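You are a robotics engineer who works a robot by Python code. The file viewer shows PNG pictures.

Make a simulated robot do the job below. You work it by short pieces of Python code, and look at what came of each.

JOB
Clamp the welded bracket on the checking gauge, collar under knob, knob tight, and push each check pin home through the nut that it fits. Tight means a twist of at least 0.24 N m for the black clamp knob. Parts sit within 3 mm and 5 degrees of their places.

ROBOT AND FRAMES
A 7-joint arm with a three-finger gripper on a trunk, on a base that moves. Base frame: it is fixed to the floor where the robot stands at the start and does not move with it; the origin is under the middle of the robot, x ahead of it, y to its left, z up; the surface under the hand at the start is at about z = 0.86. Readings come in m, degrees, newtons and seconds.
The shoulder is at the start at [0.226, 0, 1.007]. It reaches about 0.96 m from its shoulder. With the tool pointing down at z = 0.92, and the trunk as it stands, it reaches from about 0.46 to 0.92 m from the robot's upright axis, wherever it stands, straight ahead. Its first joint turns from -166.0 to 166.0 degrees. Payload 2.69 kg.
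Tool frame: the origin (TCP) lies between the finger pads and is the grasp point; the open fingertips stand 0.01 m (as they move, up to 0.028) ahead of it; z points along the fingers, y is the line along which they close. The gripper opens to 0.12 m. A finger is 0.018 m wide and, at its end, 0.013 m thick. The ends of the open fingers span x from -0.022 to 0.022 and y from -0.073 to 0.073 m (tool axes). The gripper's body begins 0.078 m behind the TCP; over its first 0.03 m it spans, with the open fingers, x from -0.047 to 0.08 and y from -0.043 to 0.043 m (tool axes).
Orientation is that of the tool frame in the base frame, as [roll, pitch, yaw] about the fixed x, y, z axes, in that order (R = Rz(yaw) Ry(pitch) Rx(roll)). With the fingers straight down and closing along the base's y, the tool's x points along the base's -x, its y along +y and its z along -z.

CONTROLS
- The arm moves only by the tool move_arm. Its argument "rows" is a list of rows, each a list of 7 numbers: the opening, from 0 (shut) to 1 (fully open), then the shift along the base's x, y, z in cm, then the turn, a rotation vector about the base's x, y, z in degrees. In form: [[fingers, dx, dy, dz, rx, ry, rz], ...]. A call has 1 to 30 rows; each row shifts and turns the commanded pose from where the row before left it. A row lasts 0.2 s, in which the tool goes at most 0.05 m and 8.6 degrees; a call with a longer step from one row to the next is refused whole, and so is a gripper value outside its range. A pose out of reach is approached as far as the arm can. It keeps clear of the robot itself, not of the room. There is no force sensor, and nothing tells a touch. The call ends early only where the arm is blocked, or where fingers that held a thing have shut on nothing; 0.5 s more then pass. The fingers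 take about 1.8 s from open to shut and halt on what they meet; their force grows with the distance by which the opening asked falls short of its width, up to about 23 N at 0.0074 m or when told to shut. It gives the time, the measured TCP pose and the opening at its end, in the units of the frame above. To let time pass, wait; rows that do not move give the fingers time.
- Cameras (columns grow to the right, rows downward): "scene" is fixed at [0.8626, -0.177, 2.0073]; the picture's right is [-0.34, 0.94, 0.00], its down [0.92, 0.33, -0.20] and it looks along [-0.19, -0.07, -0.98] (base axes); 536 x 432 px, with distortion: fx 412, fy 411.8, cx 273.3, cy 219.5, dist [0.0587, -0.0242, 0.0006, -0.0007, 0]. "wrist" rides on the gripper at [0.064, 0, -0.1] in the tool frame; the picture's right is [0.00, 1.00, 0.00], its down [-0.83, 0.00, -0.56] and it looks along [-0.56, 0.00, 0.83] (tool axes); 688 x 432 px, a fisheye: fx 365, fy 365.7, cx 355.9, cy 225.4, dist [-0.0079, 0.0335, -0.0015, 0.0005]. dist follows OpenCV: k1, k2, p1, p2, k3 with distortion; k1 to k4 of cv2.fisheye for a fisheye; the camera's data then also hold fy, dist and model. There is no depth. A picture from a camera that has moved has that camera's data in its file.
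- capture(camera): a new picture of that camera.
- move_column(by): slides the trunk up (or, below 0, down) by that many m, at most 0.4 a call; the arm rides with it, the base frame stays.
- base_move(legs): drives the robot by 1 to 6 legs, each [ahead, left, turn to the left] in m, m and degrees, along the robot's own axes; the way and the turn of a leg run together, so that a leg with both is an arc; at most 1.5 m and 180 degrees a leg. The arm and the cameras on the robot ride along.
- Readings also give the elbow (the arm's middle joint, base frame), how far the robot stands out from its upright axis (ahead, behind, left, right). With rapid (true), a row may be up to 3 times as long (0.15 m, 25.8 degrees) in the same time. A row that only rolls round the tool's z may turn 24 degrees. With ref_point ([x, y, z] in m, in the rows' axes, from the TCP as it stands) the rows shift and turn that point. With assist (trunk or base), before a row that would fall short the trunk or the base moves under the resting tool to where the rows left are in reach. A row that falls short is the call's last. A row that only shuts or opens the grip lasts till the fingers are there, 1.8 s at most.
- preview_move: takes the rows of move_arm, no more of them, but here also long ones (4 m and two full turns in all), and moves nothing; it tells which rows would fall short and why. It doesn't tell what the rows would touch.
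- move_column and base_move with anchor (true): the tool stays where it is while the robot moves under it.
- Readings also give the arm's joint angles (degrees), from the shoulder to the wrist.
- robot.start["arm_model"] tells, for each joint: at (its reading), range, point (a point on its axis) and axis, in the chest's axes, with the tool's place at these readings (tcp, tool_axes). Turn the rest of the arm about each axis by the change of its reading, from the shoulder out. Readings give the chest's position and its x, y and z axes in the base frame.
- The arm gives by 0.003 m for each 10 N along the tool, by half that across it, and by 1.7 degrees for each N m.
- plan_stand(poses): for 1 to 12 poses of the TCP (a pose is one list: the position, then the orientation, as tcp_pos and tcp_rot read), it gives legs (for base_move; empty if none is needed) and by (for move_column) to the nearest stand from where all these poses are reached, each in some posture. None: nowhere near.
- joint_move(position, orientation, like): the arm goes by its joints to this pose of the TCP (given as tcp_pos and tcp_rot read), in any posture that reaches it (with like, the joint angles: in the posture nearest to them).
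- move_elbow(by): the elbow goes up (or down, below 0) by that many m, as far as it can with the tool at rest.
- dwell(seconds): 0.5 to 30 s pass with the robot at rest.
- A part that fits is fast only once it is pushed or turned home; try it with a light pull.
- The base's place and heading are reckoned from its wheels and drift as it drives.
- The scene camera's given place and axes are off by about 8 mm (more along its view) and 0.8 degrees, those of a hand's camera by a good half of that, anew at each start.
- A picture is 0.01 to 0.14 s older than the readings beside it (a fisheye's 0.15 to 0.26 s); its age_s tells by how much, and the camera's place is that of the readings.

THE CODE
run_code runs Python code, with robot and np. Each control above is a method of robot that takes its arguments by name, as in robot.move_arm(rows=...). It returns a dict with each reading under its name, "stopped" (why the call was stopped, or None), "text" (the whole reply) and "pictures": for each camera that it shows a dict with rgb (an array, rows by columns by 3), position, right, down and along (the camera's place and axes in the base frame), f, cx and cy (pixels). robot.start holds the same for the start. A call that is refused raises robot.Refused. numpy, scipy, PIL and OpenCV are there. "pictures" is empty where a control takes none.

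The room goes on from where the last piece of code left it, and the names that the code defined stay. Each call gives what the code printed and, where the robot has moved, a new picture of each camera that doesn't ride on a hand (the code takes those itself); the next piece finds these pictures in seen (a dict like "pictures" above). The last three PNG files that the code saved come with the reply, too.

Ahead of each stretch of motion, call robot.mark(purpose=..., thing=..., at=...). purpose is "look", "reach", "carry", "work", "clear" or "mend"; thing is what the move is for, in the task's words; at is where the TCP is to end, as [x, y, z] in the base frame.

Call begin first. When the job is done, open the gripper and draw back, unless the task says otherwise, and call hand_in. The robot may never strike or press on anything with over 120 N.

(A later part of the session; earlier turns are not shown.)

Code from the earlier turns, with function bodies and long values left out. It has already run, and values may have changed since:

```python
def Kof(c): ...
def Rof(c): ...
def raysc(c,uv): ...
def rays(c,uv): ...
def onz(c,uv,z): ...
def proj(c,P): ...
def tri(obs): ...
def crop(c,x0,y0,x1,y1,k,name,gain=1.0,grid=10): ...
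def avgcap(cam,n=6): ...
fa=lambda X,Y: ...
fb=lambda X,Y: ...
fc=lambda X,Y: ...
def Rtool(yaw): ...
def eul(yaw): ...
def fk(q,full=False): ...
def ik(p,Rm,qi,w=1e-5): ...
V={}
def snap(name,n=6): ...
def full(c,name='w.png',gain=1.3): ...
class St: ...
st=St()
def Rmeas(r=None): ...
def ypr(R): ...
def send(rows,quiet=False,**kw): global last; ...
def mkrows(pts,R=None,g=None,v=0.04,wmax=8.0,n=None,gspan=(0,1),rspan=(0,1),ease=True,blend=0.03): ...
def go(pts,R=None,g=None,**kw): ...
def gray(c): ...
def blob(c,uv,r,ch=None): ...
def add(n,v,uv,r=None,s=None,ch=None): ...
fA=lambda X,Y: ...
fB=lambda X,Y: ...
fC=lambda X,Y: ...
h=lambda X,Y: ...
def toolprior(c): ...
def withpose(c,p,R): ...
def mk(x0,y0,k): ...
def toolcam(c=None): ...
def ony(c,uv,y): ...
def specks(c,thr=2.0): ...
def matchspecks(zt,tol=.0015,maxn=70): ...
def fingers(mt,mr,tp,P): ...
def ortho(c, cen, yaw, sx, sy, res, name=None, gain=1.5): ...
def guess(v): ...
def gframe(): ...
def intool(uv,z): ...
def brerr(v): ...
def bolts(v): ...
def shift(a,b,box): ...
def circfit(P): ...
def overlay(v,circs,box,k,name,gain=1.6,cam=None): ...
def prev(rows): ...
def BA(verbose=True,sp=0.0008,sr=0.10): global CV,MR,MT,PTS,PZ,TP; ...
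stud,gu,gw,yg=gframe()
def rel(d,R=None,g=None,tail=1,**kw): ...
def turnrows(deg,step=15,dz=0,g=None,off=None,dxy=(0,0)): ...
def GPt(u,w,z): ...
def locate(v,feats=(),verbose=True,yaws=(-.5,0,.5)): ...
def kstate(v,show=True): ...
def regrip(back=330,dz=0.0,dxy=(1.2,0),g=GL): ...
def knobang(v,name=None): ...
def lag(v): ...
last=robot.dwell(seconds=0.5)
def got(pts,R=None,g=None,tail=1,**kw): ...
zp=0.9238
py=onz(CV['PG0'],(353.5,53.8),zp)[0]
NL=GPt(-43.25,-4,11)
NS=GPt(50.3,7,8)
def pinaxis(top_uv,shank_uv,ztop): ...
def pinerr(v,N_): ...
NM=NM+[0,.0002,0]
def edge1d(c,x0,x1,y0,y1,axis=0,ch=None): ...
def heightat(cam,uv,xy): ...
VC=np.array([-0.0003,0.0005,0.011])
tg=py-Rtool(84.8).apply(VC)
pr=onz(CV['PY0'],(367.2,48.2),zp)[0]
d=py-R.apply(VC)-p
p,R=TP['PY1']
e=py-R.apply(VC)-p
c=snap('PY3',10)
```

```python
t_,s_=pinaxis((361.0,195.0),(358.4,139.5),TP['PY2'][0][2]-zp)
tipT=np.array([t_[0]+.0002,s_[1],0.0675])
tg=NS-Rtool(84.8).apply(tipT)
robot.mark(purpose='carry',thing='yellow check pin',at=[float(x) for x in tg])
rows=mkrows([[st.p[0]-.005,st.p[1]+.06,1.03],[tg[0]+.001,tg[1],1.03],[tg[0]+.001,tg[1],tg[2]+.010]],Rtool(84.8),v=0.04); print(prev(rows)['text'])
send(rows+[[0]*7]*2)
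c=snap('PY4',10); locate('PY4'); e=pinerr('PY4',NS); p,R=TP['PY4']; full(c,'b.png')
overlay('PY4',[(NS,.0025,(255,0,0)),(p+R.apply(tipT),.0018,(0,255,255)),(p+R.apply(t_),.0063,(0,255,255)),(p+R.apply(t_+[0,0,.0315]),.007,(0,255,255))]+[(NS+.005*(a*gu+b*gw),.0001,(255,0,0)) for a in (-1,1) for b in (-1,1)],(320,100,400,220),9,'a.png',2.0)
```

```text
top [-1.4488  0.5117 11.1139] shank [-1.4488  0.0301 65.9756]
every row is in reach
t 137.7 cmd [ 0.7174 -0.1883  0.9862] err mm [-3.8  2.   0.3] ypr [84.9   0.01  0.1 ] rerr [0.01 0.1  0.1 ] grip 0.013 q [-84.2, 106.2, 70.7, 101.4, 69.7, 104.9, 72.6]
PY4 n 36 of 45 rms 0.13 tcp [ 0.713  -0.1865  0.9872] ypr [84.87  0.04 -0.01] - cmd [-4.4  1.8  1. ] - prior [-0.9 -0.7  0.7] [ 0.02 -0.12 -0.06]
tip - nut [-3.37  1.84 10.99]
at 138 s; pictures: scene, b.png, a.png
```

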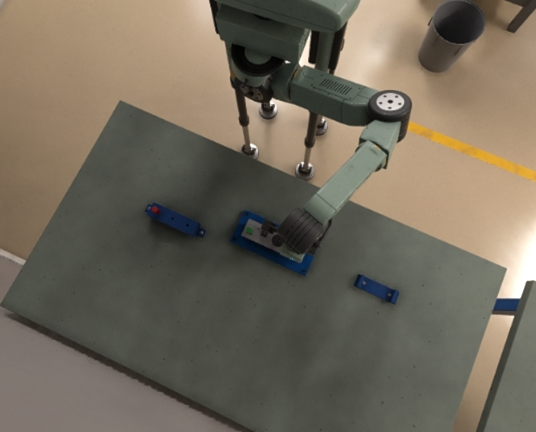

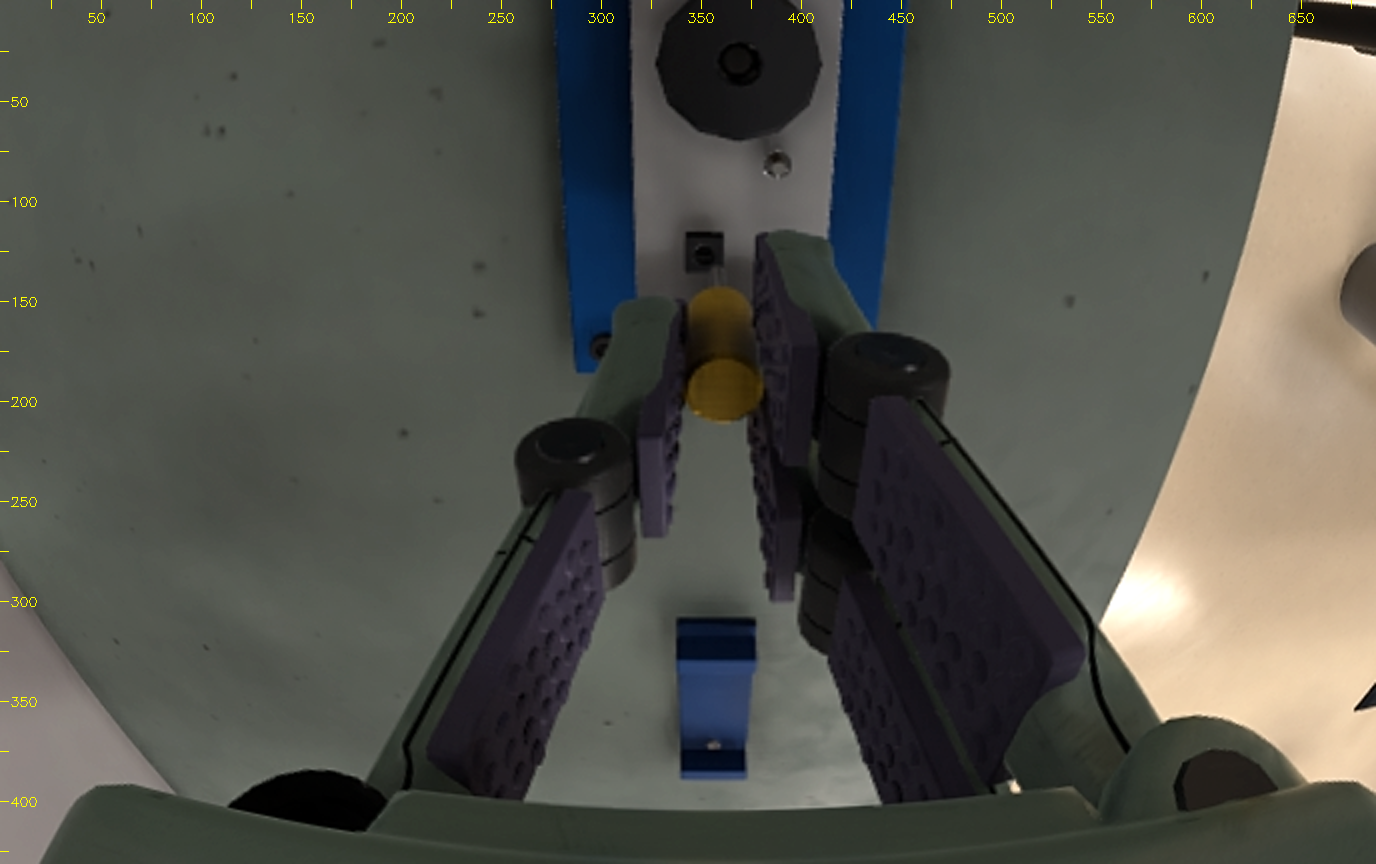

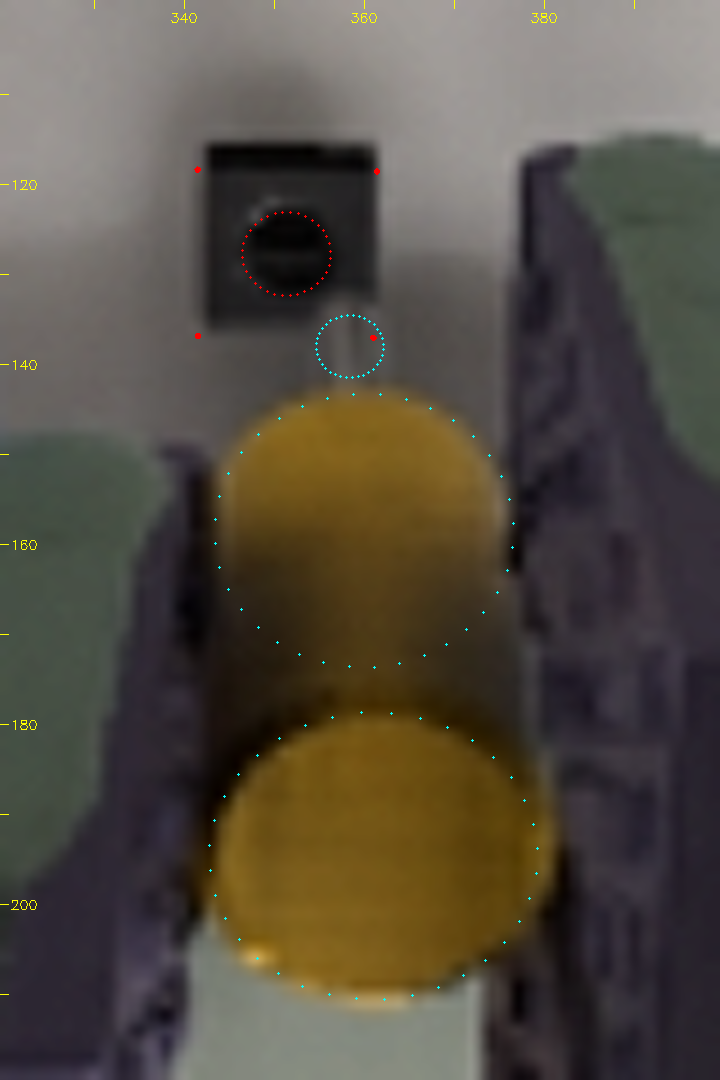

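```python
NS=onz(CV['PY4'],(351.7,127.15),NS[2])[0]; tipT=np.array([-0.00115,0.0,0.070]); e=pinerr('PY4',NS)
rel([-e[0]*.85,-e[1]*.9,-6.3],n=2,tail=2)
c=snap('PY5',8); locate('PY5'); e=pinerr('PY5',NS); crop(c,330,105,390,165,13,'a.png',2.2)
```

```text
tip - nut [-3.14  2.05  8.49]
t 138.6 cmd [ 0.72   -0.1902  0.9799] err mm [-2.6 -0.1  1.2] ypr [84.9   0.01  0.1 ] rerr [0.01 0.1  0.1 ] grip 0.013 q [-83.7, 105.8, 71.4, 101.7, 70.2, 104.3, 72.1]
PY5 n 36 of 45 rms 0.11 tcp [ 0.7168 -0.1895  0.9803] ypr [84.91  0.01  0.01] - cmd [-3.3  0.7  0.4] - prior [-0.7  0.2  0.1] [-0.04 -0.1  -0.  ]
tip - nut [ 0.63 -0.94  1.63]
at 139 s; pictures: scene, a.png
```

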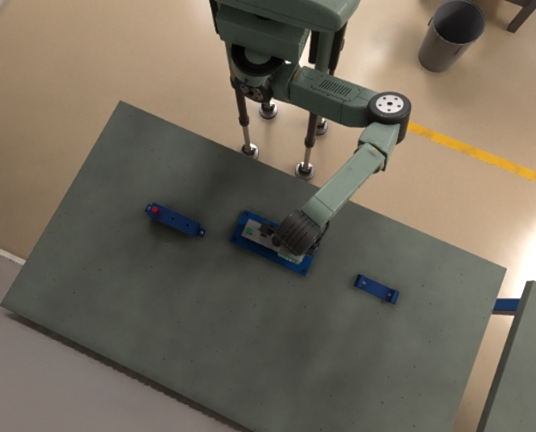

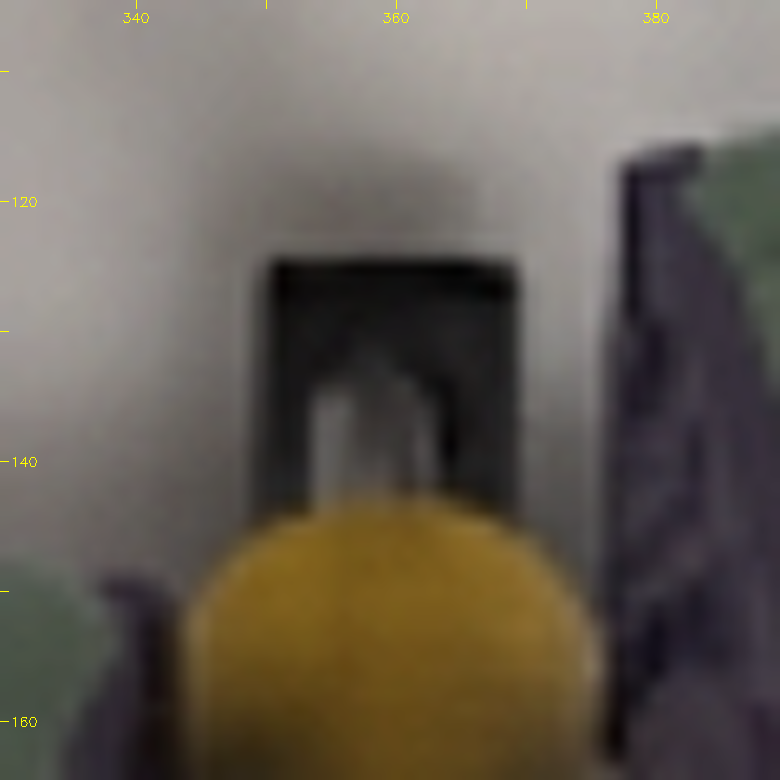

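```python
rel([-0.6,0.9,-0.7],n=1,tail=2)
c=snap('PY6',8); locate('PY6'); e=pinerr('PY6',NS); crop(c,330,105,390,165,10,'b.png',2.2)
assert np.hypot(*e[:2])<0.7
robot.mark(purpose='work',thing='yellow check pin',at=[float(NS[0]),float(NS[1]),0.951])
send([[0,-e[0]*.06,-e[1]*.06,-0.12,0,0,0],[0,0,0,-0.25,0,0,0],[0,0,0,-0.3,0,0,0],[0]*7,[0]*7])
c=snap('PY7',8); locate('PY7'); e=pinerr('PY7',NS); crop(c,320,100,400,230,8,'a.png',2.2); print(shift(V['PY5'],c,(345,170,378,215)))
```

```text
t 139.3 cmd [ 0.7194 -0.1893  0.9792] err mm [-2.1 -1.   2. ] ypr [84.9   0.01  0.1 ] rerr [0.01 0.1  0.1 ] grip 0.013 q [-83.7, 105.8, 71.4, 101.7, 70.2, 104.3, 72.1]
PY6 n 37 of 47 rms 0.21 tcp [ 0.7165 -0.1896  0.98  ] ypr [84.9   0.04  0.  ] - cmd [-2.9 -0.4  0.8] - prior [-0.9  0.1 -0.4] [ 0.01 -0.11 -0.  ]
tip - nut [ 0.38 -1.06  1.29]
Traceback (most recent call last):
  File "code73", line 4, in <module>
    assert np.hypot(*e[:2])<0.7
           ^^^^^^^^^^^^^^^^^^^^
AssertionError
at 139 s; pictures: scene, b.png
```

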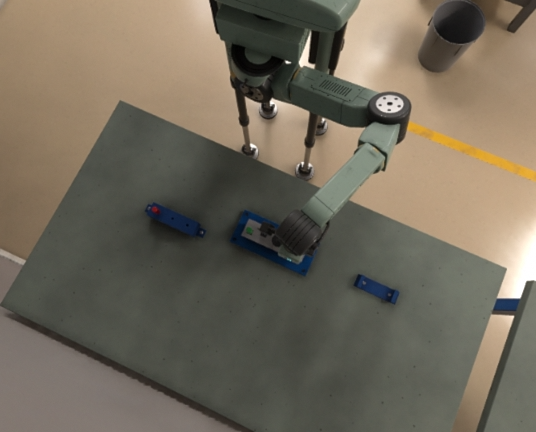

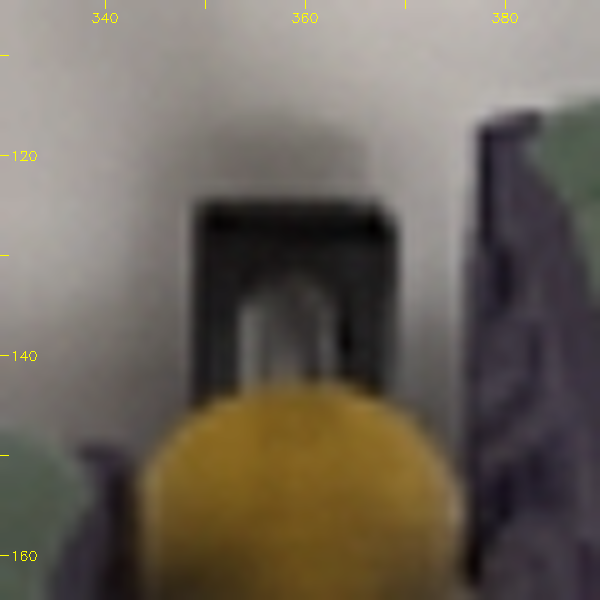

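```python
rel([-0.3,1.1,-0.3],n=1,tail=2)
c=snap('PY6',8); locate('PY6'); e=pinerr('PY6',NS); crop(c,330,105,390,165,10,'b.png',2.2)
assert np.hypot(*e[:2])<0.7
robot.mark(purpose='work',thing='yellow check pin',at=[float(NS[0]),float(NS[1]),0.951])
send([[0,-e[0]*.06,-e[1]*.06,-0.12,0,0,0],[0,0,0,-0.25,0,0,0],[0,0,0,-0.25,0,0,0],[0]*7,[0]*7])
c=snap('PY7',8); locate('PY7'); e=pinerr('PY7',NS); crop(c,320,100,400,230,8,'a.png',2.2); print(shift(V['PY5'],c,(345,170,378,215)))
```

```text
t 140.0 cmd [ 0.7191 -0.1882  0.9789] err mm [-2.2  0.1  1.5] ypr [84.9   0.01  0.1 ] rerr [0.01 0.1  0.1 ] grip 0.013 q [-83.8, 105.8, 71.4, 101.6, 70.2, 104.3, 72.3]
PY6 n 35 of 46 rms 0.14 tcp [ 0.7161 -0.1885  0.9799] ypr [84.89 -0.   -0.02] - cmd [-3.  -0.4  1. ] - prior [-0.5 -0.7 -0.3] [-0.05 -0.06 -0.04]
tip - nut [ 0.02 -0.01  1.18]
t 141.1 cmd [ 0.7191 -0.1882  0.9727] err mm [-1.3  1.7  2. ] ypr [84.9   0.01  0.1 ] rerr [0.01 0.1  0.1 ] grip 0.0126 q [-83.9, 105.3, 71.9, 101.9, 70.8, 103.9, 72.4]
PY7 n 36 of 45 rms 0.15 tcp [ 0.7169 -0.1869  0.9738] ypr [84.9  -0.03 -0.04] - cmd [-2.3  1.3  1.1] - prior [-0.9 -0.4  0.1] [-0.04 -0.16 -0.  ]
tip - nut [ 0.78  1.63 -4.95]
(array([-0.32, -2.49], dtype=float32), 0.968)
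at 141 s; pictures: scene, b.png, a.png
```

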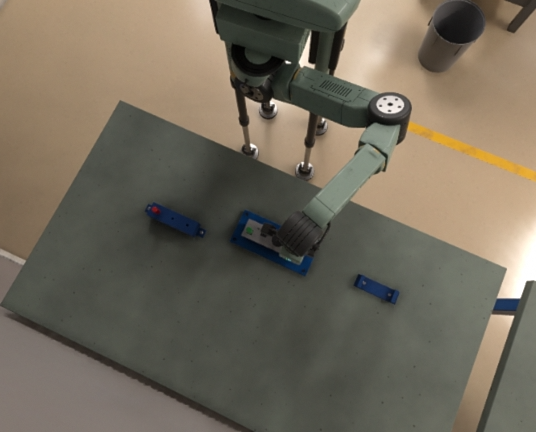

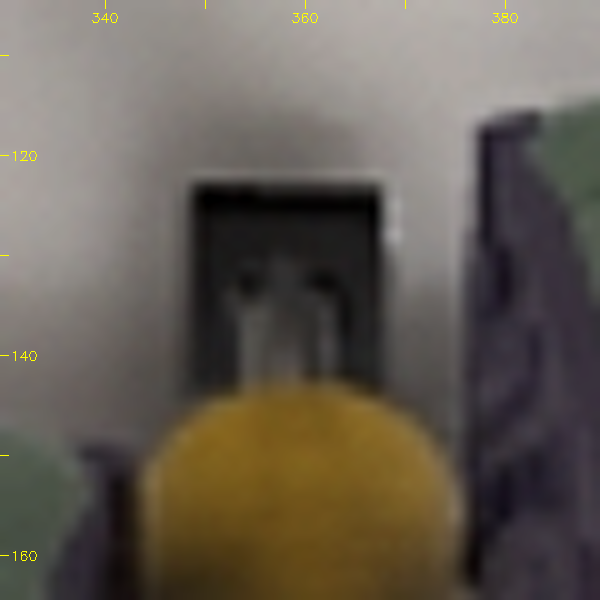

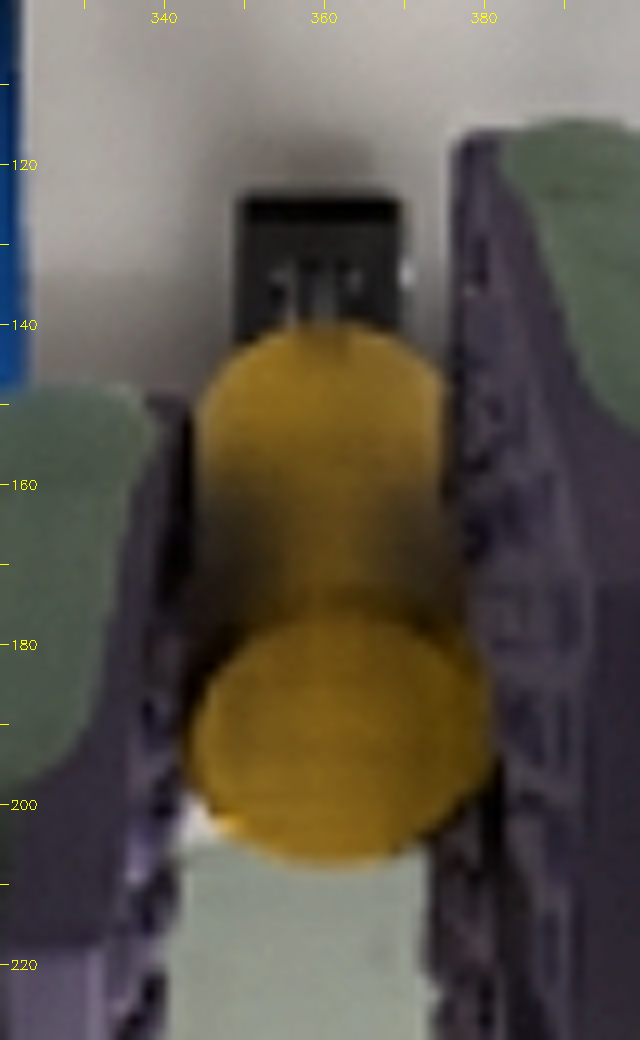

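```python
tipT=np.array([-0.0001,0.0005,0.070])
got([st.p+[-.0002,-.0005,-0.003],[st.p[0]-.0002,st.p[1]-.0005,0.9504]],v=0.0045,tail=2)
c=snap('PY8',8); locate('PY8'); e=pinerr('PY8',NS); crop(c,320,100,400,230,6,'b.png',2.2); print(shift(V['PY7'],c,(345,170,378,215)))
assert e[2]<-23
rel([0,0,-6],n=3,tail=2)
c=snap('PY9',8); locate('PY9'); e=pinerr('PY9',NS); crop(c,320,100,400,230,6,'a.png',2.2); print(shift(V['PY8'],c,(345,170,378,215)),shift(V['PY8'],c,(300,20,440,110)))
```

```text
t 143.0 cmd [ 0.7189 -0.1887  0.9504] err mm [-1.5  0.5  2. ] ypr [84.9   0.1  -0.01] rerr [ 0.1  -0.01  0.1 ] grip 0.0126 q [-85.2, 106.9, 75.9, 103.9, 70.0, 99.1, 72.8]
PY8 n 35 of 42 rms 0.18 tcp [ 0.7168 -0.1878  0.9525] ypr [84.89  0.03 -0.01] - cmd [-2.1  0.9  2.1] - prior [-0.7 -0.4 -0.3] [ 0.   -0.05 -0.02]
tip - nut [  0.11  -0.25 -26.22]
(array([  1.67, -10.98], dtype=float32), 0.729)
t 144.1 cmd [ 0.7189 -0.1887  0.9444] err mm [-2.4  0.9  7.9] ypr [84.8   0.28 -0.23] rerr [ 0.28 -0.23 -0.  ] grip 0.0126 q [-85.2, 106.8, 76.1, 104.1, 70.4, 98.9, 72.6]
PY9 n 36 of 46 rms 0.24 tcp [ 0.7168 -0.188   0.9512] ypr [84.91  0.25 -0.13] - cmd [-2.1  0.7  6.8] - prior [-0.5 -0.3 -0.4] [-0.02  0.03  0.04]
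tip - nut [  0.24  -0.12 -27.49]
(array([ 0.04, -0.03], dtype=float32), 0.99) (array([0.5 , 1.21], dtype=float32), 0.989)
at 144 s; pictures: scene, b.png, a.png
```

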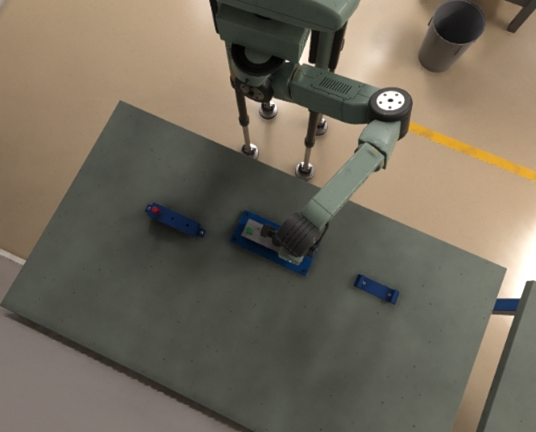

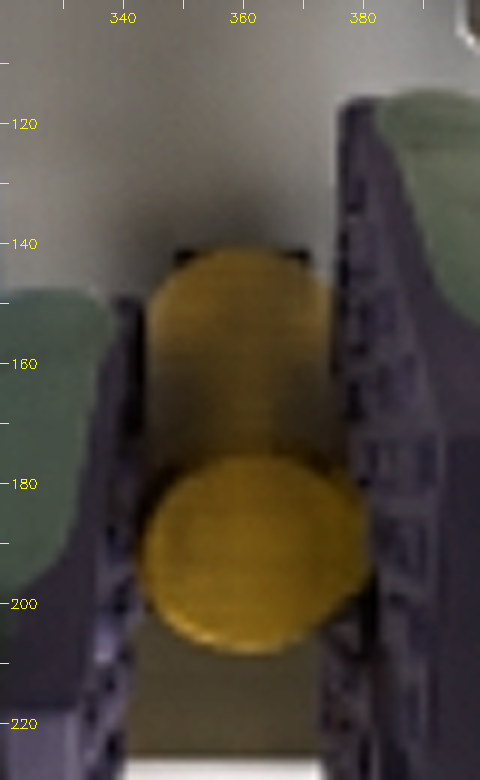

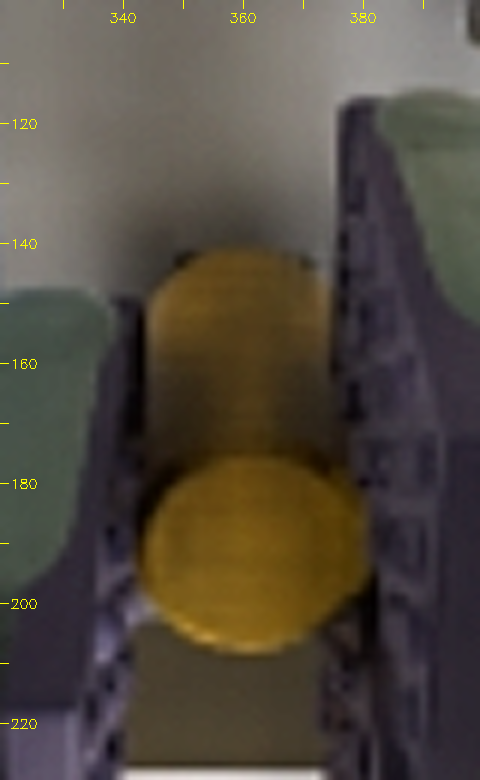

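```python
rel([0,0,8.0],n=3,tail=2)
c=snap('PY10',8); locate('PY10'); e=pinerr('PY10',NS); crop(c,320,100,400,230,6,'a.png',2.2); print(shift(V['PY9'],c,(345,170,378,215)),shift(V['PY9'],c,(300,20,440,110)))
```

```text
t 145.2 cmd [ 0.7189 -0.1887  0.9524] err mm [-1.8  1.1  1.1] ypr [85.    0.01  0.1 ] rerr [0.01 0.1  0.2 ] grip 0.0126 q [-85.2, 106.9, 75.8, 103.7, 69.9, 99.2, 72.9]
PY10 n 38 of 48 rms 0.21 tcp [ 0.7168 -0.1878  0.9531] ypr [84.87  0.02 -0.02] - cmd [-2.1  0.8  0.7] - prior [-0.2 -0.6 -0.1] [ 0.02 -0.12 -0.1 ]
tip - nut [  0.13  -0.27 -25.56]
(array([ 0.01, -0.04], dtype=float32), 0.993) (array([-0.52, -1.79], dtype=float32), 0.987)
at 145 s; pictures: scene, a.png
```

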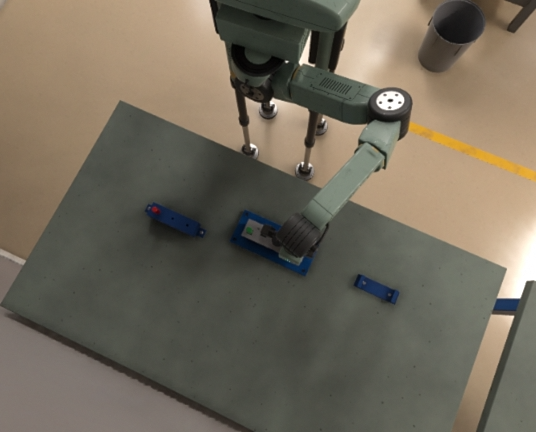

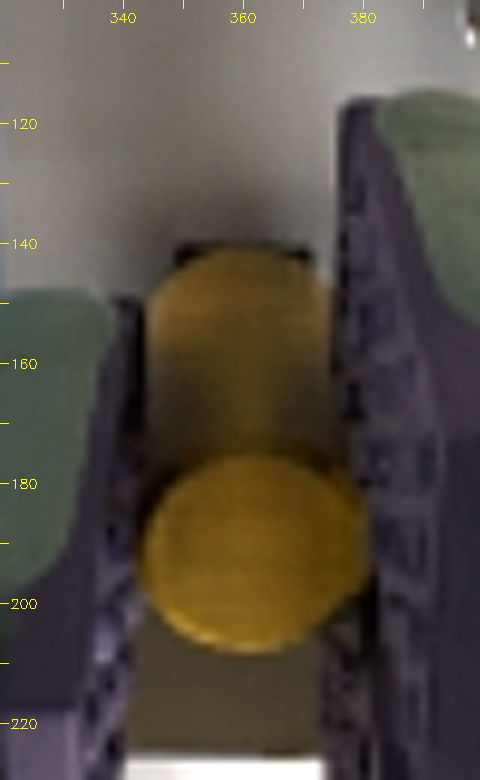

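```python
up=mkrows([st.p+[0,0,.020]],v=0.008); dn=mkrows([st.p-[0,0,.028]],v=0.0055)
send(up+dn+[[0]*7]*2)
c=snap('PY11',8); locate('PY11'); e=pinerr('PY11',NS); crop(c,320,100,400,230,6,'a.png',2.2); print(shift(V['PY9'],c,(345,170,378,215)),shift(V['PY9'],c,(300,20,440,110)))
```

```text
t 148.1 cmd [ 0.7189 -0.1887  0.9444] err mm [-2.3  0.1  7.4] ypr [84.9   0.2  -0.02] rerr [ 0.2  -0.02  0.1 ] grip 0.0126 q [-85.0, 106.7, 76.0, 104.0, 70.4, 99.0, 72.6]
PY11 n 36 of 43 rms 0.23 tcp [ 0.7172 -0.1882  0.9513] ypr [84.94  0.19 -0.14] - cmd [-1.7  0.5  6.9] - prior [-0.5 -0.1 -0.2] [ 0.05 -0.11  0.  ]
tip - nut [  0.69  -0.45 -27.45]
(array([ 0.02, -0.15], dtype=float32), 0.987) (array([1.27, 0.39], dtype=float32), 0.983)
at 148 s; pictures: scene, a.png
```

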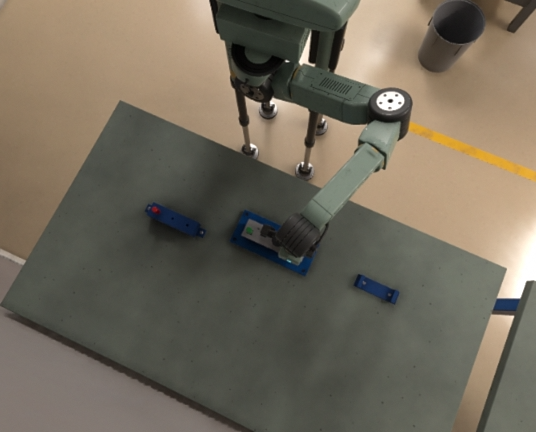

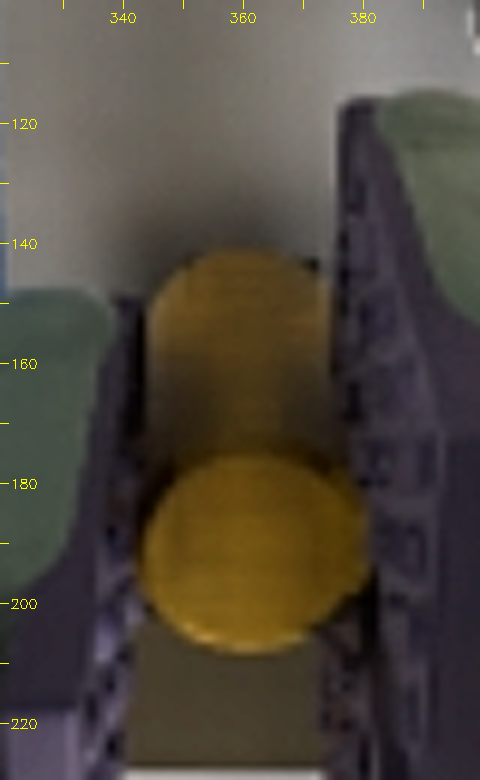

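```python
robot.mark(purpose='clear',thing='yellow check pin',at=[0.717,-0.188,0.951])
send([[0,0,0,0.45,0,0,0],[0.22,0,0,0,0,0,0]])
c=snap('PY12',6); locate('PY12'); crop(c,300,100,420,230,7,'b.png',2.2)
tg=pr-Rtool(84.8).apply(VC)
robot.mark(purpose='reach',thing='red check pin',at=[float(x) for x in tg])
got([[st.p[0],st.p[1],1.003],[tg[0]+.0008,tg[1]-.0006,0.998],[tg[0]+.0008,tg[1]-.0006,0.958]],Rtool(84.8),0.22,v=0.045,tail=2,blend=.022)
c=snap('PR0'); locate('PR0'); crop(c,300,90,420,230,6,'a.png',1.6)
p,R=TP['PR0']; print(R.inv().apply(pr-p)*1000, proj(CV['PR0'],pr))
```

```text
t 148.9 cmd [ 0.7189 -0.1887  0.9489] err mm [-0.7  0.3  0.9] ypr [84.9   0.2  -0.02] rerr [ 0.2  -0.02  0.1 ] grip 0.0264 q [-85.2, 106.6, 76.0, 104.3, 70.5, 98.8, 72.5]
PY12 n 35 of 42 rms 0.16 tcp [ 0.718  -0.1896  0.9488] ypr [84.85  0.18 -0.12] - cmd [-1.  -0.9 -0.1] - prior [-0.5 -1.3 -0.7] [ 0.04 -0.06 -0.09]
t 151.9 cmd [ 0.736  -0.5765  0.958 ] err mm [-2.2 -2.6  2. ] ypr [84.9  0.   0. ] rerr [ 0.  -0.   0.1] grip 0.0264 q [-37.6, 112.1, 77.3, 106.9, 65.2, 95.0, 22.3]
PR0 n 32 of 44 rms 0.23 tcp [ 0.7349 -0.5794  0.9585] ypr [84.89  0.11 -0.03] - cmd [-1.1 -2.9  0.5] - prior [-0.  -0.6 -0.9] [ 0.14 -0.02 -0.06]
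[-3.7115  0.4852 34.6915] [[360.0206 171.6187]]
at 152 s; pictures: scene, b.png, a.png
```

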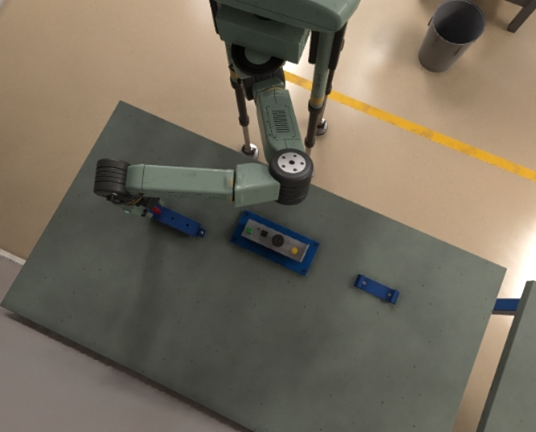

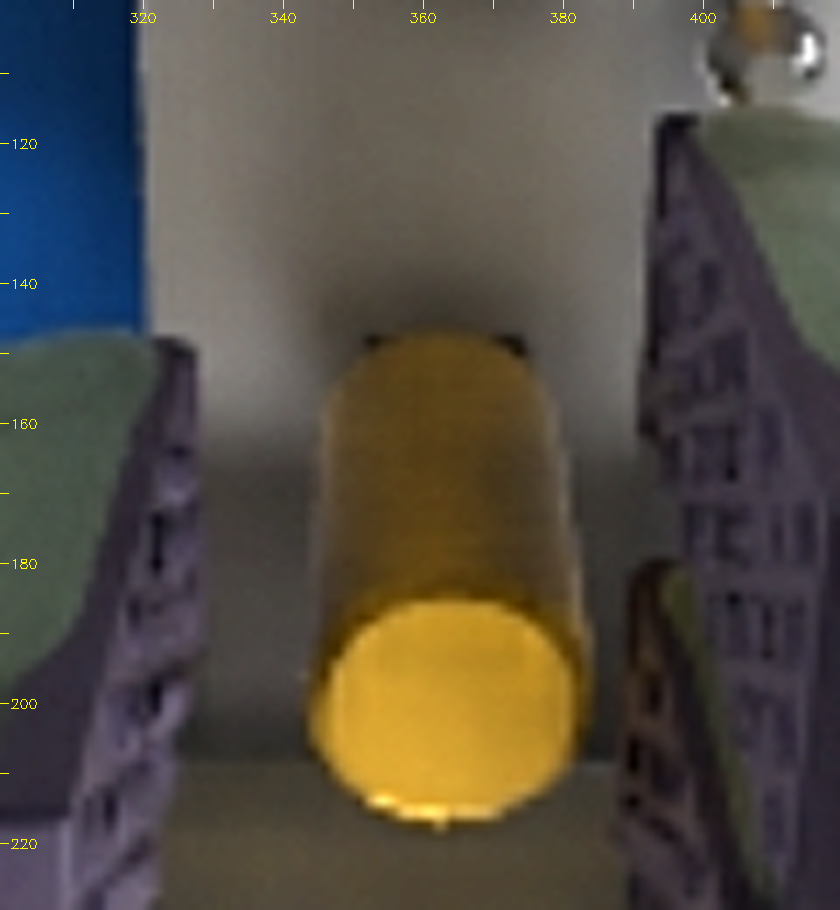

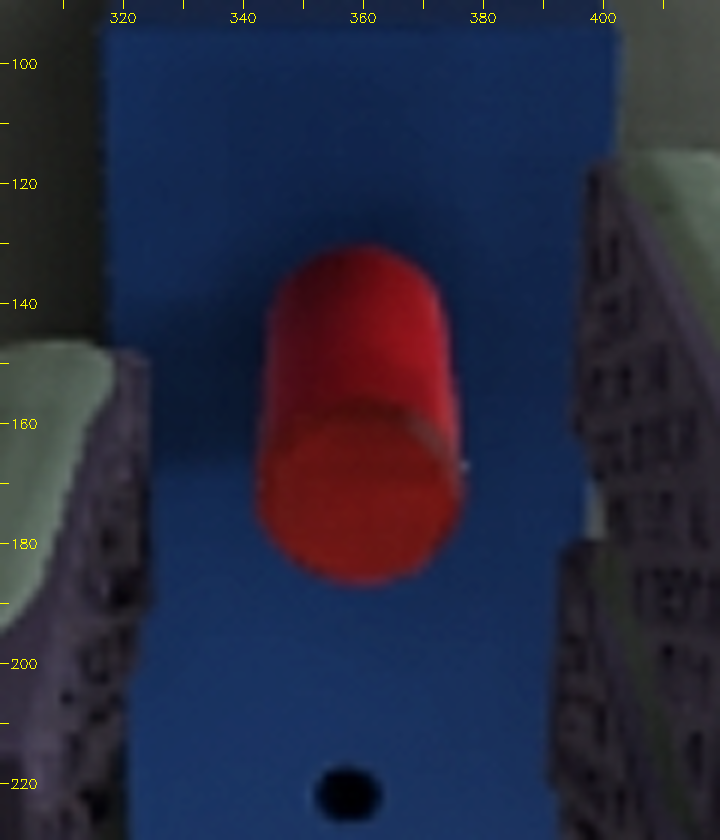

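```python
pr=onz(CV['PR0'],(359.6,172.3),zp)[0]; VC=np.array([-0.0001,0.0005,0.011])
p,R=TP['PR0']; d=pr-R.apply(VC)-p; print(d); d[1]*=.85
got([st.p+[d[0],d[1],d[2]*.4],st.p+d],None,0.19,v=0.012,gspan=(.5,1))
c=snap('PR1'); locate('PR1'); p,R=TP['PR1']; e=pr-R.apply(VC)-p; print(e*1000)
assert np.hypot(*e[:2])<.0025
send([[0.16,e[0]*90,e[1]*90,0,0,0,0],[0]*7])
c=snap('PR2'); locate('PR2'); crop(c,320,90,400,220,7,'b.png',1.8)
assert 0.009<last['grip_width']<0.015
robot.mark(purpose='carry',thing='red check pin',at=[float(st.p[0]),float(st.p[1]),0.99])
got([st.p+[0,0,0.055]],v=0.015,tail=0)
c=snap('PR3',10); crop(c,320,90,400,220,9,'a.png',1.8)
```

```text
[ 0.0005  0.0039 -0.0237]
t 153.2 cmd [ 0.7366 -0.5732  0.9343] err mm [-1.  -1.3  1.2] ypr [84.9  -0.01 -0.1 ] rerr [-0.01 -0.1   0.1 ] grip 0.0231 q [-38.6, 110.4, 79.2, 109.0, 67.3, 93.0, 22.2]
PR1 n 30 of 37 rms 0.3 tcp [ 0.7358 -0.5734  0.9349] ypr [84.87  0.05 -0.08] - cmd [-0.8 -0.2  0.5] - prior [-0.1  0.6 -0.2] [ 0.07 -0.01 -0.05]
[-0.3955 -2.0786 -0.0552]
t 154.1 cmd [ 0.7362 -0.5751  0.9343] err mm [-0.9 -0.2  0.9] ypr [84.9  -0.01 -0.1 ] rerr [-0.01 -0.1   0.1 ] grip 0.0125 q [-38.3, 110.4, 79.3, 108.9, 67.3, 93.0, 22.0]
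PR2 n 33 of 45 rms 0.28 tcp [ 0.7354 -0.5755  0.9342] ypr [84.86  0.06 -0.09] - cmd [-0.8 -0.4 -0.1] - prior [-0.   0.1 -0.5] [ 0.07 -0.01  0.  ]
t 155.4 cmd [ 0.7362 -0.5751  0.9893] err mm [-0.2 -0.   3.8] ypr [84.9  -0.01 -0.1 ] rerr [-0.01 -0.1   0.1 ] grip 0.0125 q [-38.1, 114.0, 74.4, 104.3, 62.7, 97.8, 23.7]
at 155 s; pictures: scene, b.png, a.png
```

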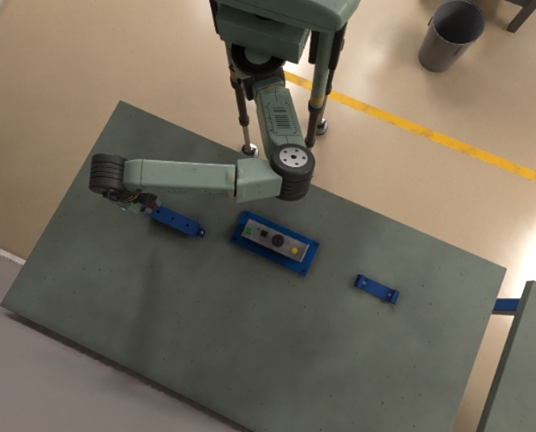

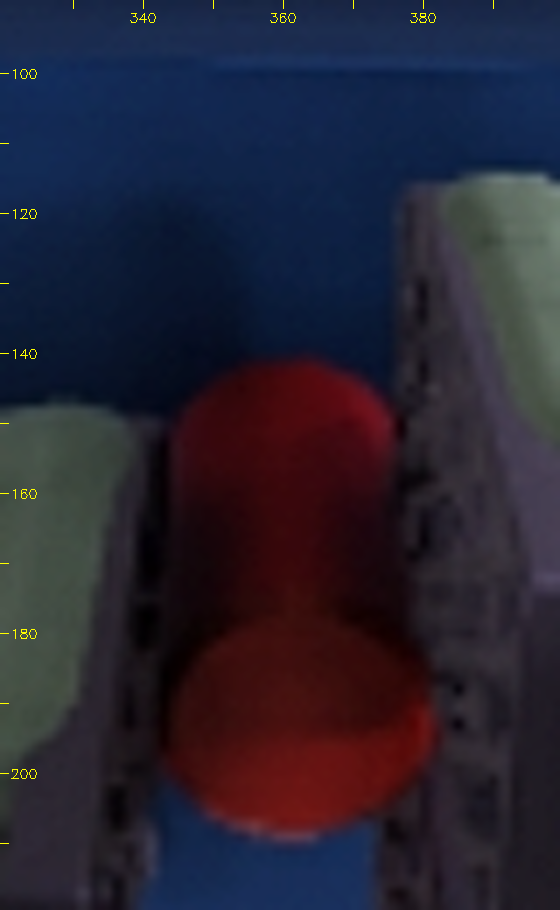

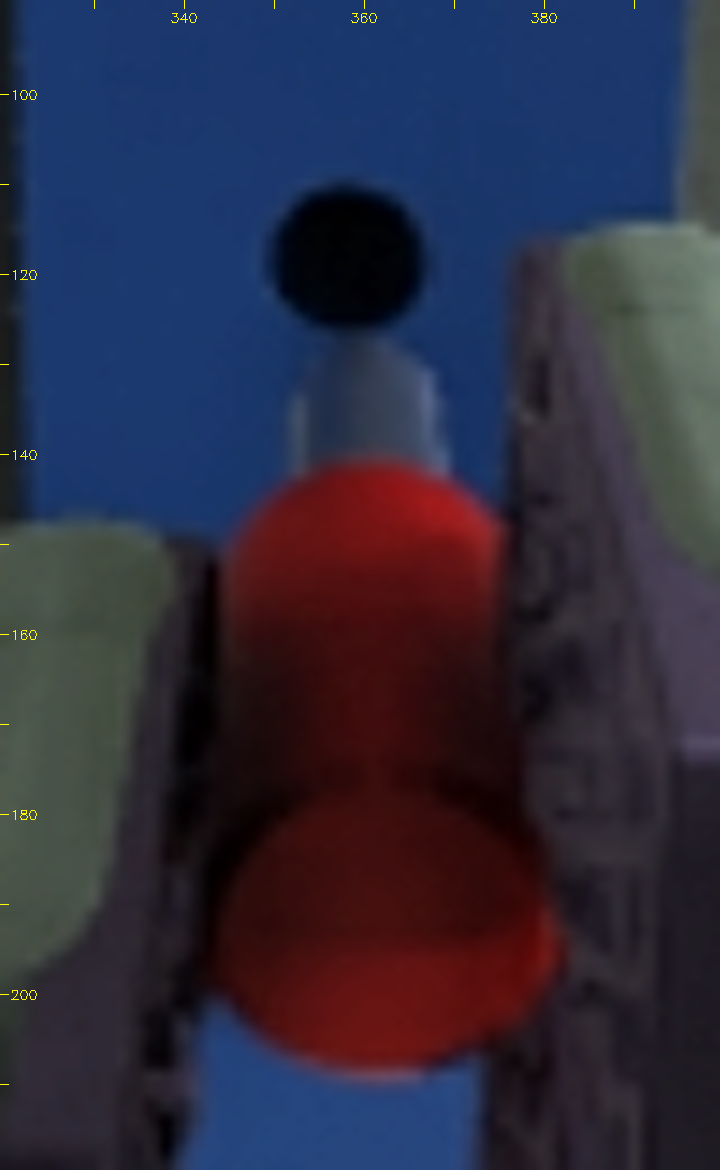

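```python
t_,s_=pinaxis((361.5,193.2),(360.6,138),TP['PR2'][0][2]-zp)
tipT=np.array([t_[0]+.0002,s_[1],0.0712])
tg=NL-Rtool(84.8).apply(tipT)
robot.mark(purpose='carry',thing='red check pin',at=[float(x) for x in tg])
rows=mkrows([[st.p[0]-.005,st.p[1]+.06,1.032],[tg[0]+.002,tg[1]-.0005,1.032],[tg[0]+.002,tg[1]-.0005,tg[2]+.008]],Rtool(84.8),v=0.04,blend=.02); print(prev(rows)['text'])
send(rows+[[0]*7]*2)
c=snap('PR4',10); locate('PR4'); e=pinerr('PR4',NL); p,R=TP['PR4']
overlay('PR4',[(NL,.0043,(255,0,0)),(p+R.apply(tipT),.0033,(0,255,255)),(p+R.apply(t_),.0063,(0,255,255)),(p+R.apply(t_+[0,0,.0315]),.007,(0,255,255))]+[(NL+.0083*(a*gu+b*gw),.0001,(255,0,0)) for a in (-1,1) for b in (-1,1)],(320,100,400,220),9,'a.png',2.0)
```

```text
top [-0.3467  0.65   10.4015] shank [-0.3467  1.0503 65.1121]
every row is in reach
t 158.2 cmd [ 0.7001 -0.28    0.9909] err mm [-1.3  0.4  0.1] ypr [84.9  -0.01 -0.1 ] rerr [-0.01 -0.1   0.1 ] grip 0.0125 q [-80.1, 107.1, 67.0, 111.4, 65.0, 103.9, 57.3]
PR4 n 41 of 49 rms 0.17 tcp [ 0.6975 -0.2798  0.9916] ypr [84.91 -0.02 -0.18] - cmd [-2.6  0.3  0.7] - prior [-1.4 -0.5  0.4] [ 0.02 -0.1  -0.05]
tip - nut [-0.41 -0.27  8.71]
at 158 s; pictures: scene, a.png
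```

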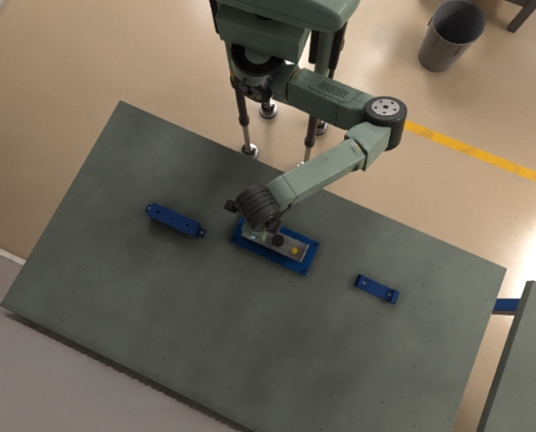

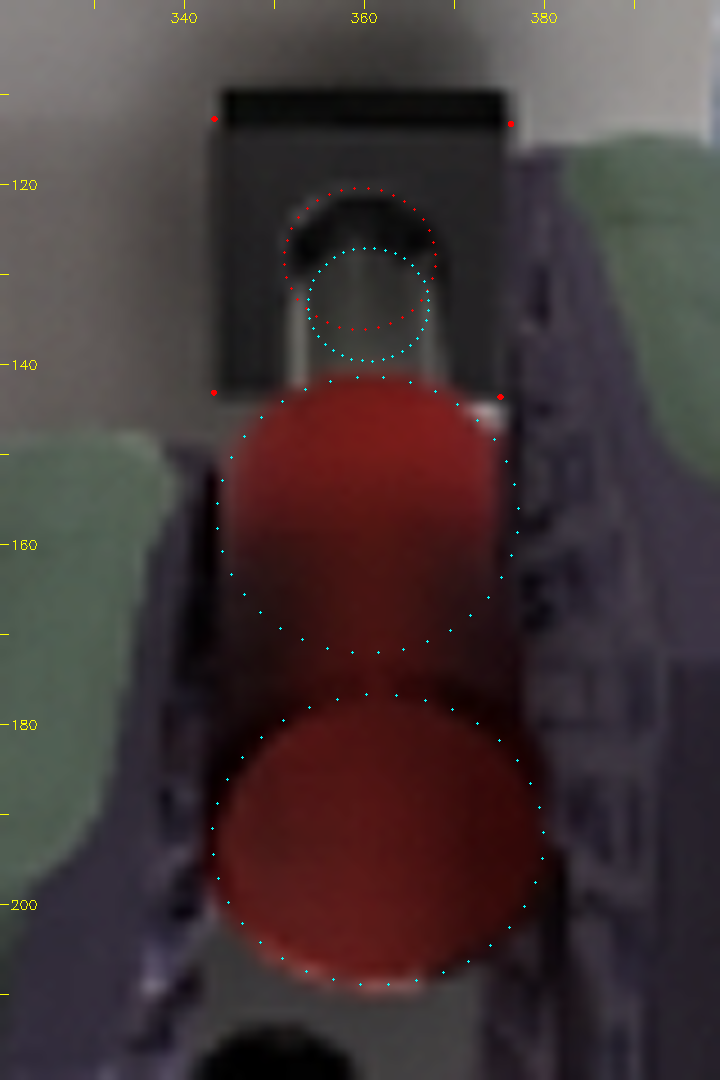

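```python
NL=NL+[0,.0004,0]
rel([0.2,0.7,-7],n=2,tail=2)
c=snap('PR5',8); locate('PR5'); e=pinerr('PR5',NL); crop(c,330,105,390,165,10,'b.png',2.2)
assert np.hypot(*e[:2])<0.8
robot.mark(purpose='work',thing='red check pin',at=[float(NL[0]),float(NL[1]),0.9535])
send([[0,-e[0]*.06,-e[1]*.06,-0.15,0,0,0],[0,0,0,-0.3,0,0,0],[0,0,0,-0.3,0,0,0],[0]*7,[0]*7])
c=snap('PR6',8); locate('PR6'); e=pinerr('PR6',NL); crop(c,320,100,400,230,7,'a.png',2.2); print(shift(V['PR5'],c,(345,170,378,215)))
```

```text
t 159.1 cmd [ 0.7003 -0.2793  0.9839] err mm [-1.4 -1.6  1.6] ypr [84.9  0.   0. ] rerr [ 0.  -0.   0.1] grip 0.0125 q [-80.1, 106.6, 67.6, 112.0, 65.6, 103.3, 57.1]
PR5 n 42 of 47 rms 0.15 tcp [ 0.6984 -0.2806  0.9851] ypr [84.92  0.03 -0.11] - cmd [-2.  -1.3  1.2] - prior [-0.7  0.2 -0.5] [ 0.01 -0.05 -0.02]
tip - nut [ 0.38 -1.42  2.21]
Traceback (most recent call last):
  File "code81", line 5, in <module>
    assert np.hypot(*e[:2])<0.8
           ^^^^^^^^^^^^^^^^^^^^
AssertionError
at 159 s; pictures: scene, b.png
```

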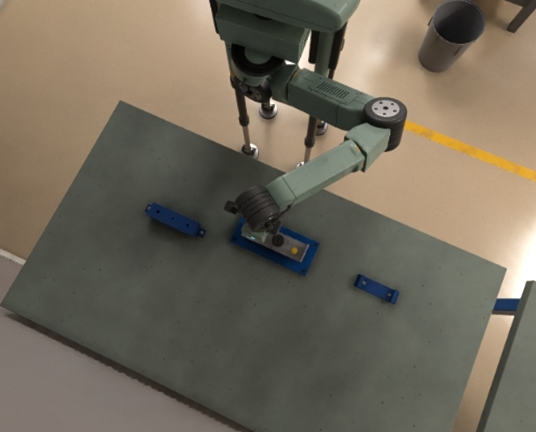

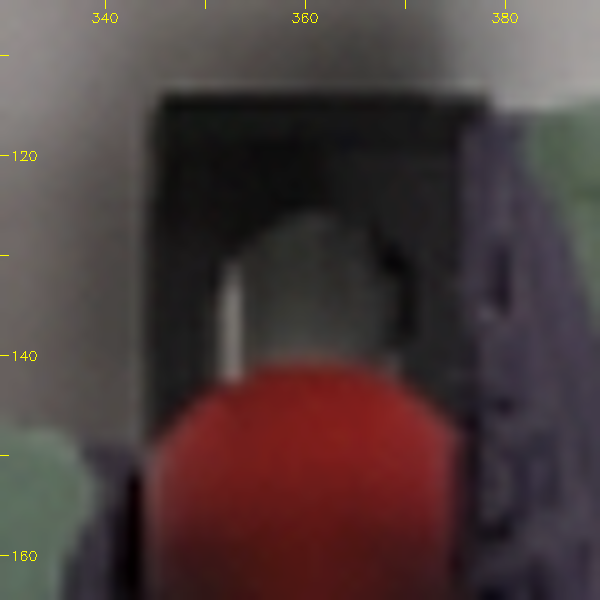

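```python
rel([-0.35,1.15,-0.8],n=1,tail=2)
c=snap('PR5',8); locate('PR5'); e=pinerr('PR5',NL); crop(c,330,105,390,165,10,'b.png',2.2)
assert np.hypot(*e[:2])<0.8
robot.mark(purpose='work',thing='red check pin',at=[float(NL[0]),float(NL[1]),0.9535])
send([[0,-e[0]*.05,-e[1]*.03,-0.15,0,0,0],[0,0,0,-0.3,0,0,0],[0,0,0,-0.3,0,0,0],[0]*7,[0]*7])
c=snap('PR6',8); locate('PR6'); e=pinerr('PR6',NL); crop(c,320,100,400,230,7,'a.png',2.2); print(shift(V['PR5'],c,(345,170,378,215)))
```

```text
t 159.8 cmd [ 0.7    -0.2782  0.9831] err mm [-0.4  0.4  0.7] ypr [84.9  0.   0. ] rerr [ 0.  -0.   0.1] grip 0.0125 q [-80.2, 106.5, 67.7, 112.1, 65.8, 103.3, 57.2]
PR5 n 40 of 48 rms 0.15 tcp [ 0.6983 -0.2795  0.9839] ypr [84.89 -0.02 -0.13] - cmd [-1.7 -1.3  0.7] - prior [-0.9 -1.2 -0.1] [-0.02 -0.12 -0.07]
tip - nut [ 0.36 -0.41  0.95]
t 160.9 cmd [ 0.6998 -0.278   0.9756] err mm [-1.3 -0.2 -0. ] ypr [84.9  0.   0. ] rerr [ 0.  -0.   0.1] grip 0.0125 q [-80.5, 105.9, 68.4, 112.9, 66.5, 102.7, 57.1]
PR6 n 40 of 46 rms 0.14 tcp [ 0.6978 -0.2791  0.9758] ypr [84.88 -0.03 -0.1 ] - cmd [-2.  -1.1  0.1] - prior [-0.1 -0.8  0.5] [ 0.04 -0.05 -0.01]
tip - nut [-0.16 -0.02 -7.15]
(array([ 1.81, -1.19], dtype=float32), 0.718)
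at 161 s; pictures: scene, b.png, a.png
```

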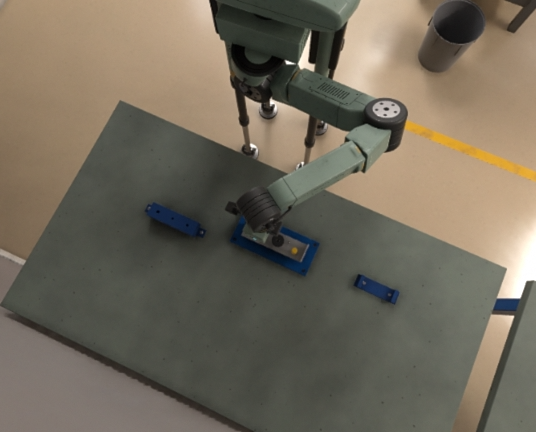

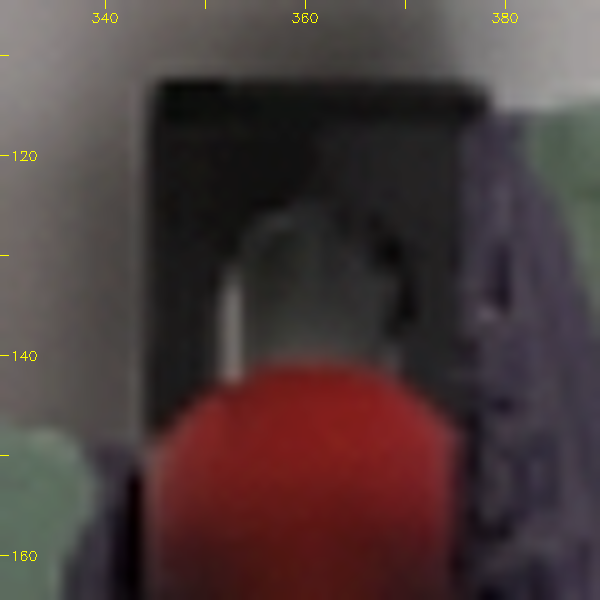

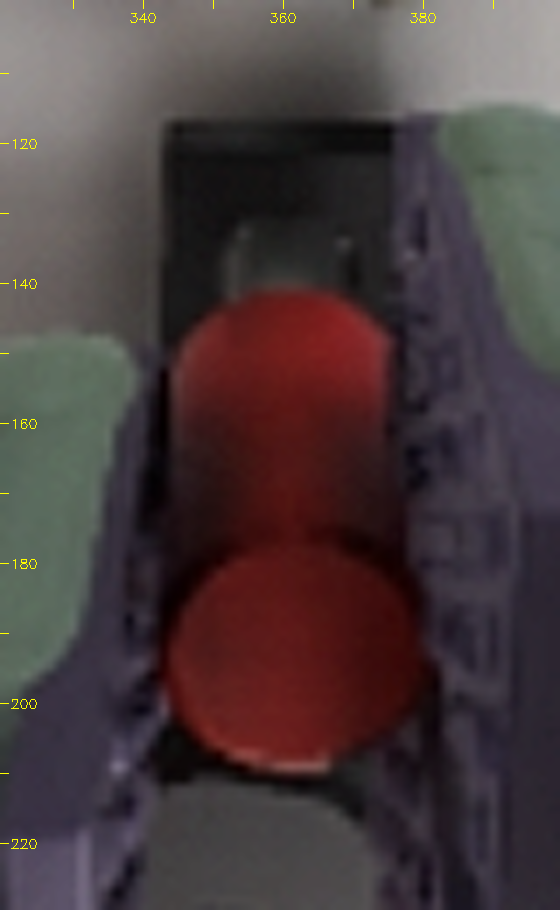

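```python
got([[st.p[0],st.p[1]-.0004,0.9458]],v=0.005,tail=2)
c=snap('PR7',8); locate('PR7'); e=pinerr('PR7',NL); crop(c,300,20,430,280,4,'a.png',2.2)
```

```text
t 163.0 cmd [ 0.6998 -0.2784  0.9458] err mm [-1.1 -0.8  8.5] ypr [84.9   0.06 -0.41] rerr [ 0.06 -0.41  0.1 ] grip 0.0125 q [-80.8, 104.1, 70.5, 114.9, 68.9, 100.8, 56.5]
PR7 n 36 of 44 rms 0.13 tcp [ 0.6978 -0.279   0.9534] ypr [84.93  0.05 -0.46] - cmd [-2.  -0.6  7.6] - prior [-0.3 -0.3 -0.7] [ 0.03 -0.08  0.03]
tip - nut [  0.28   0.14 -29.48]
at 163 s; pictures: scene, a.png
```

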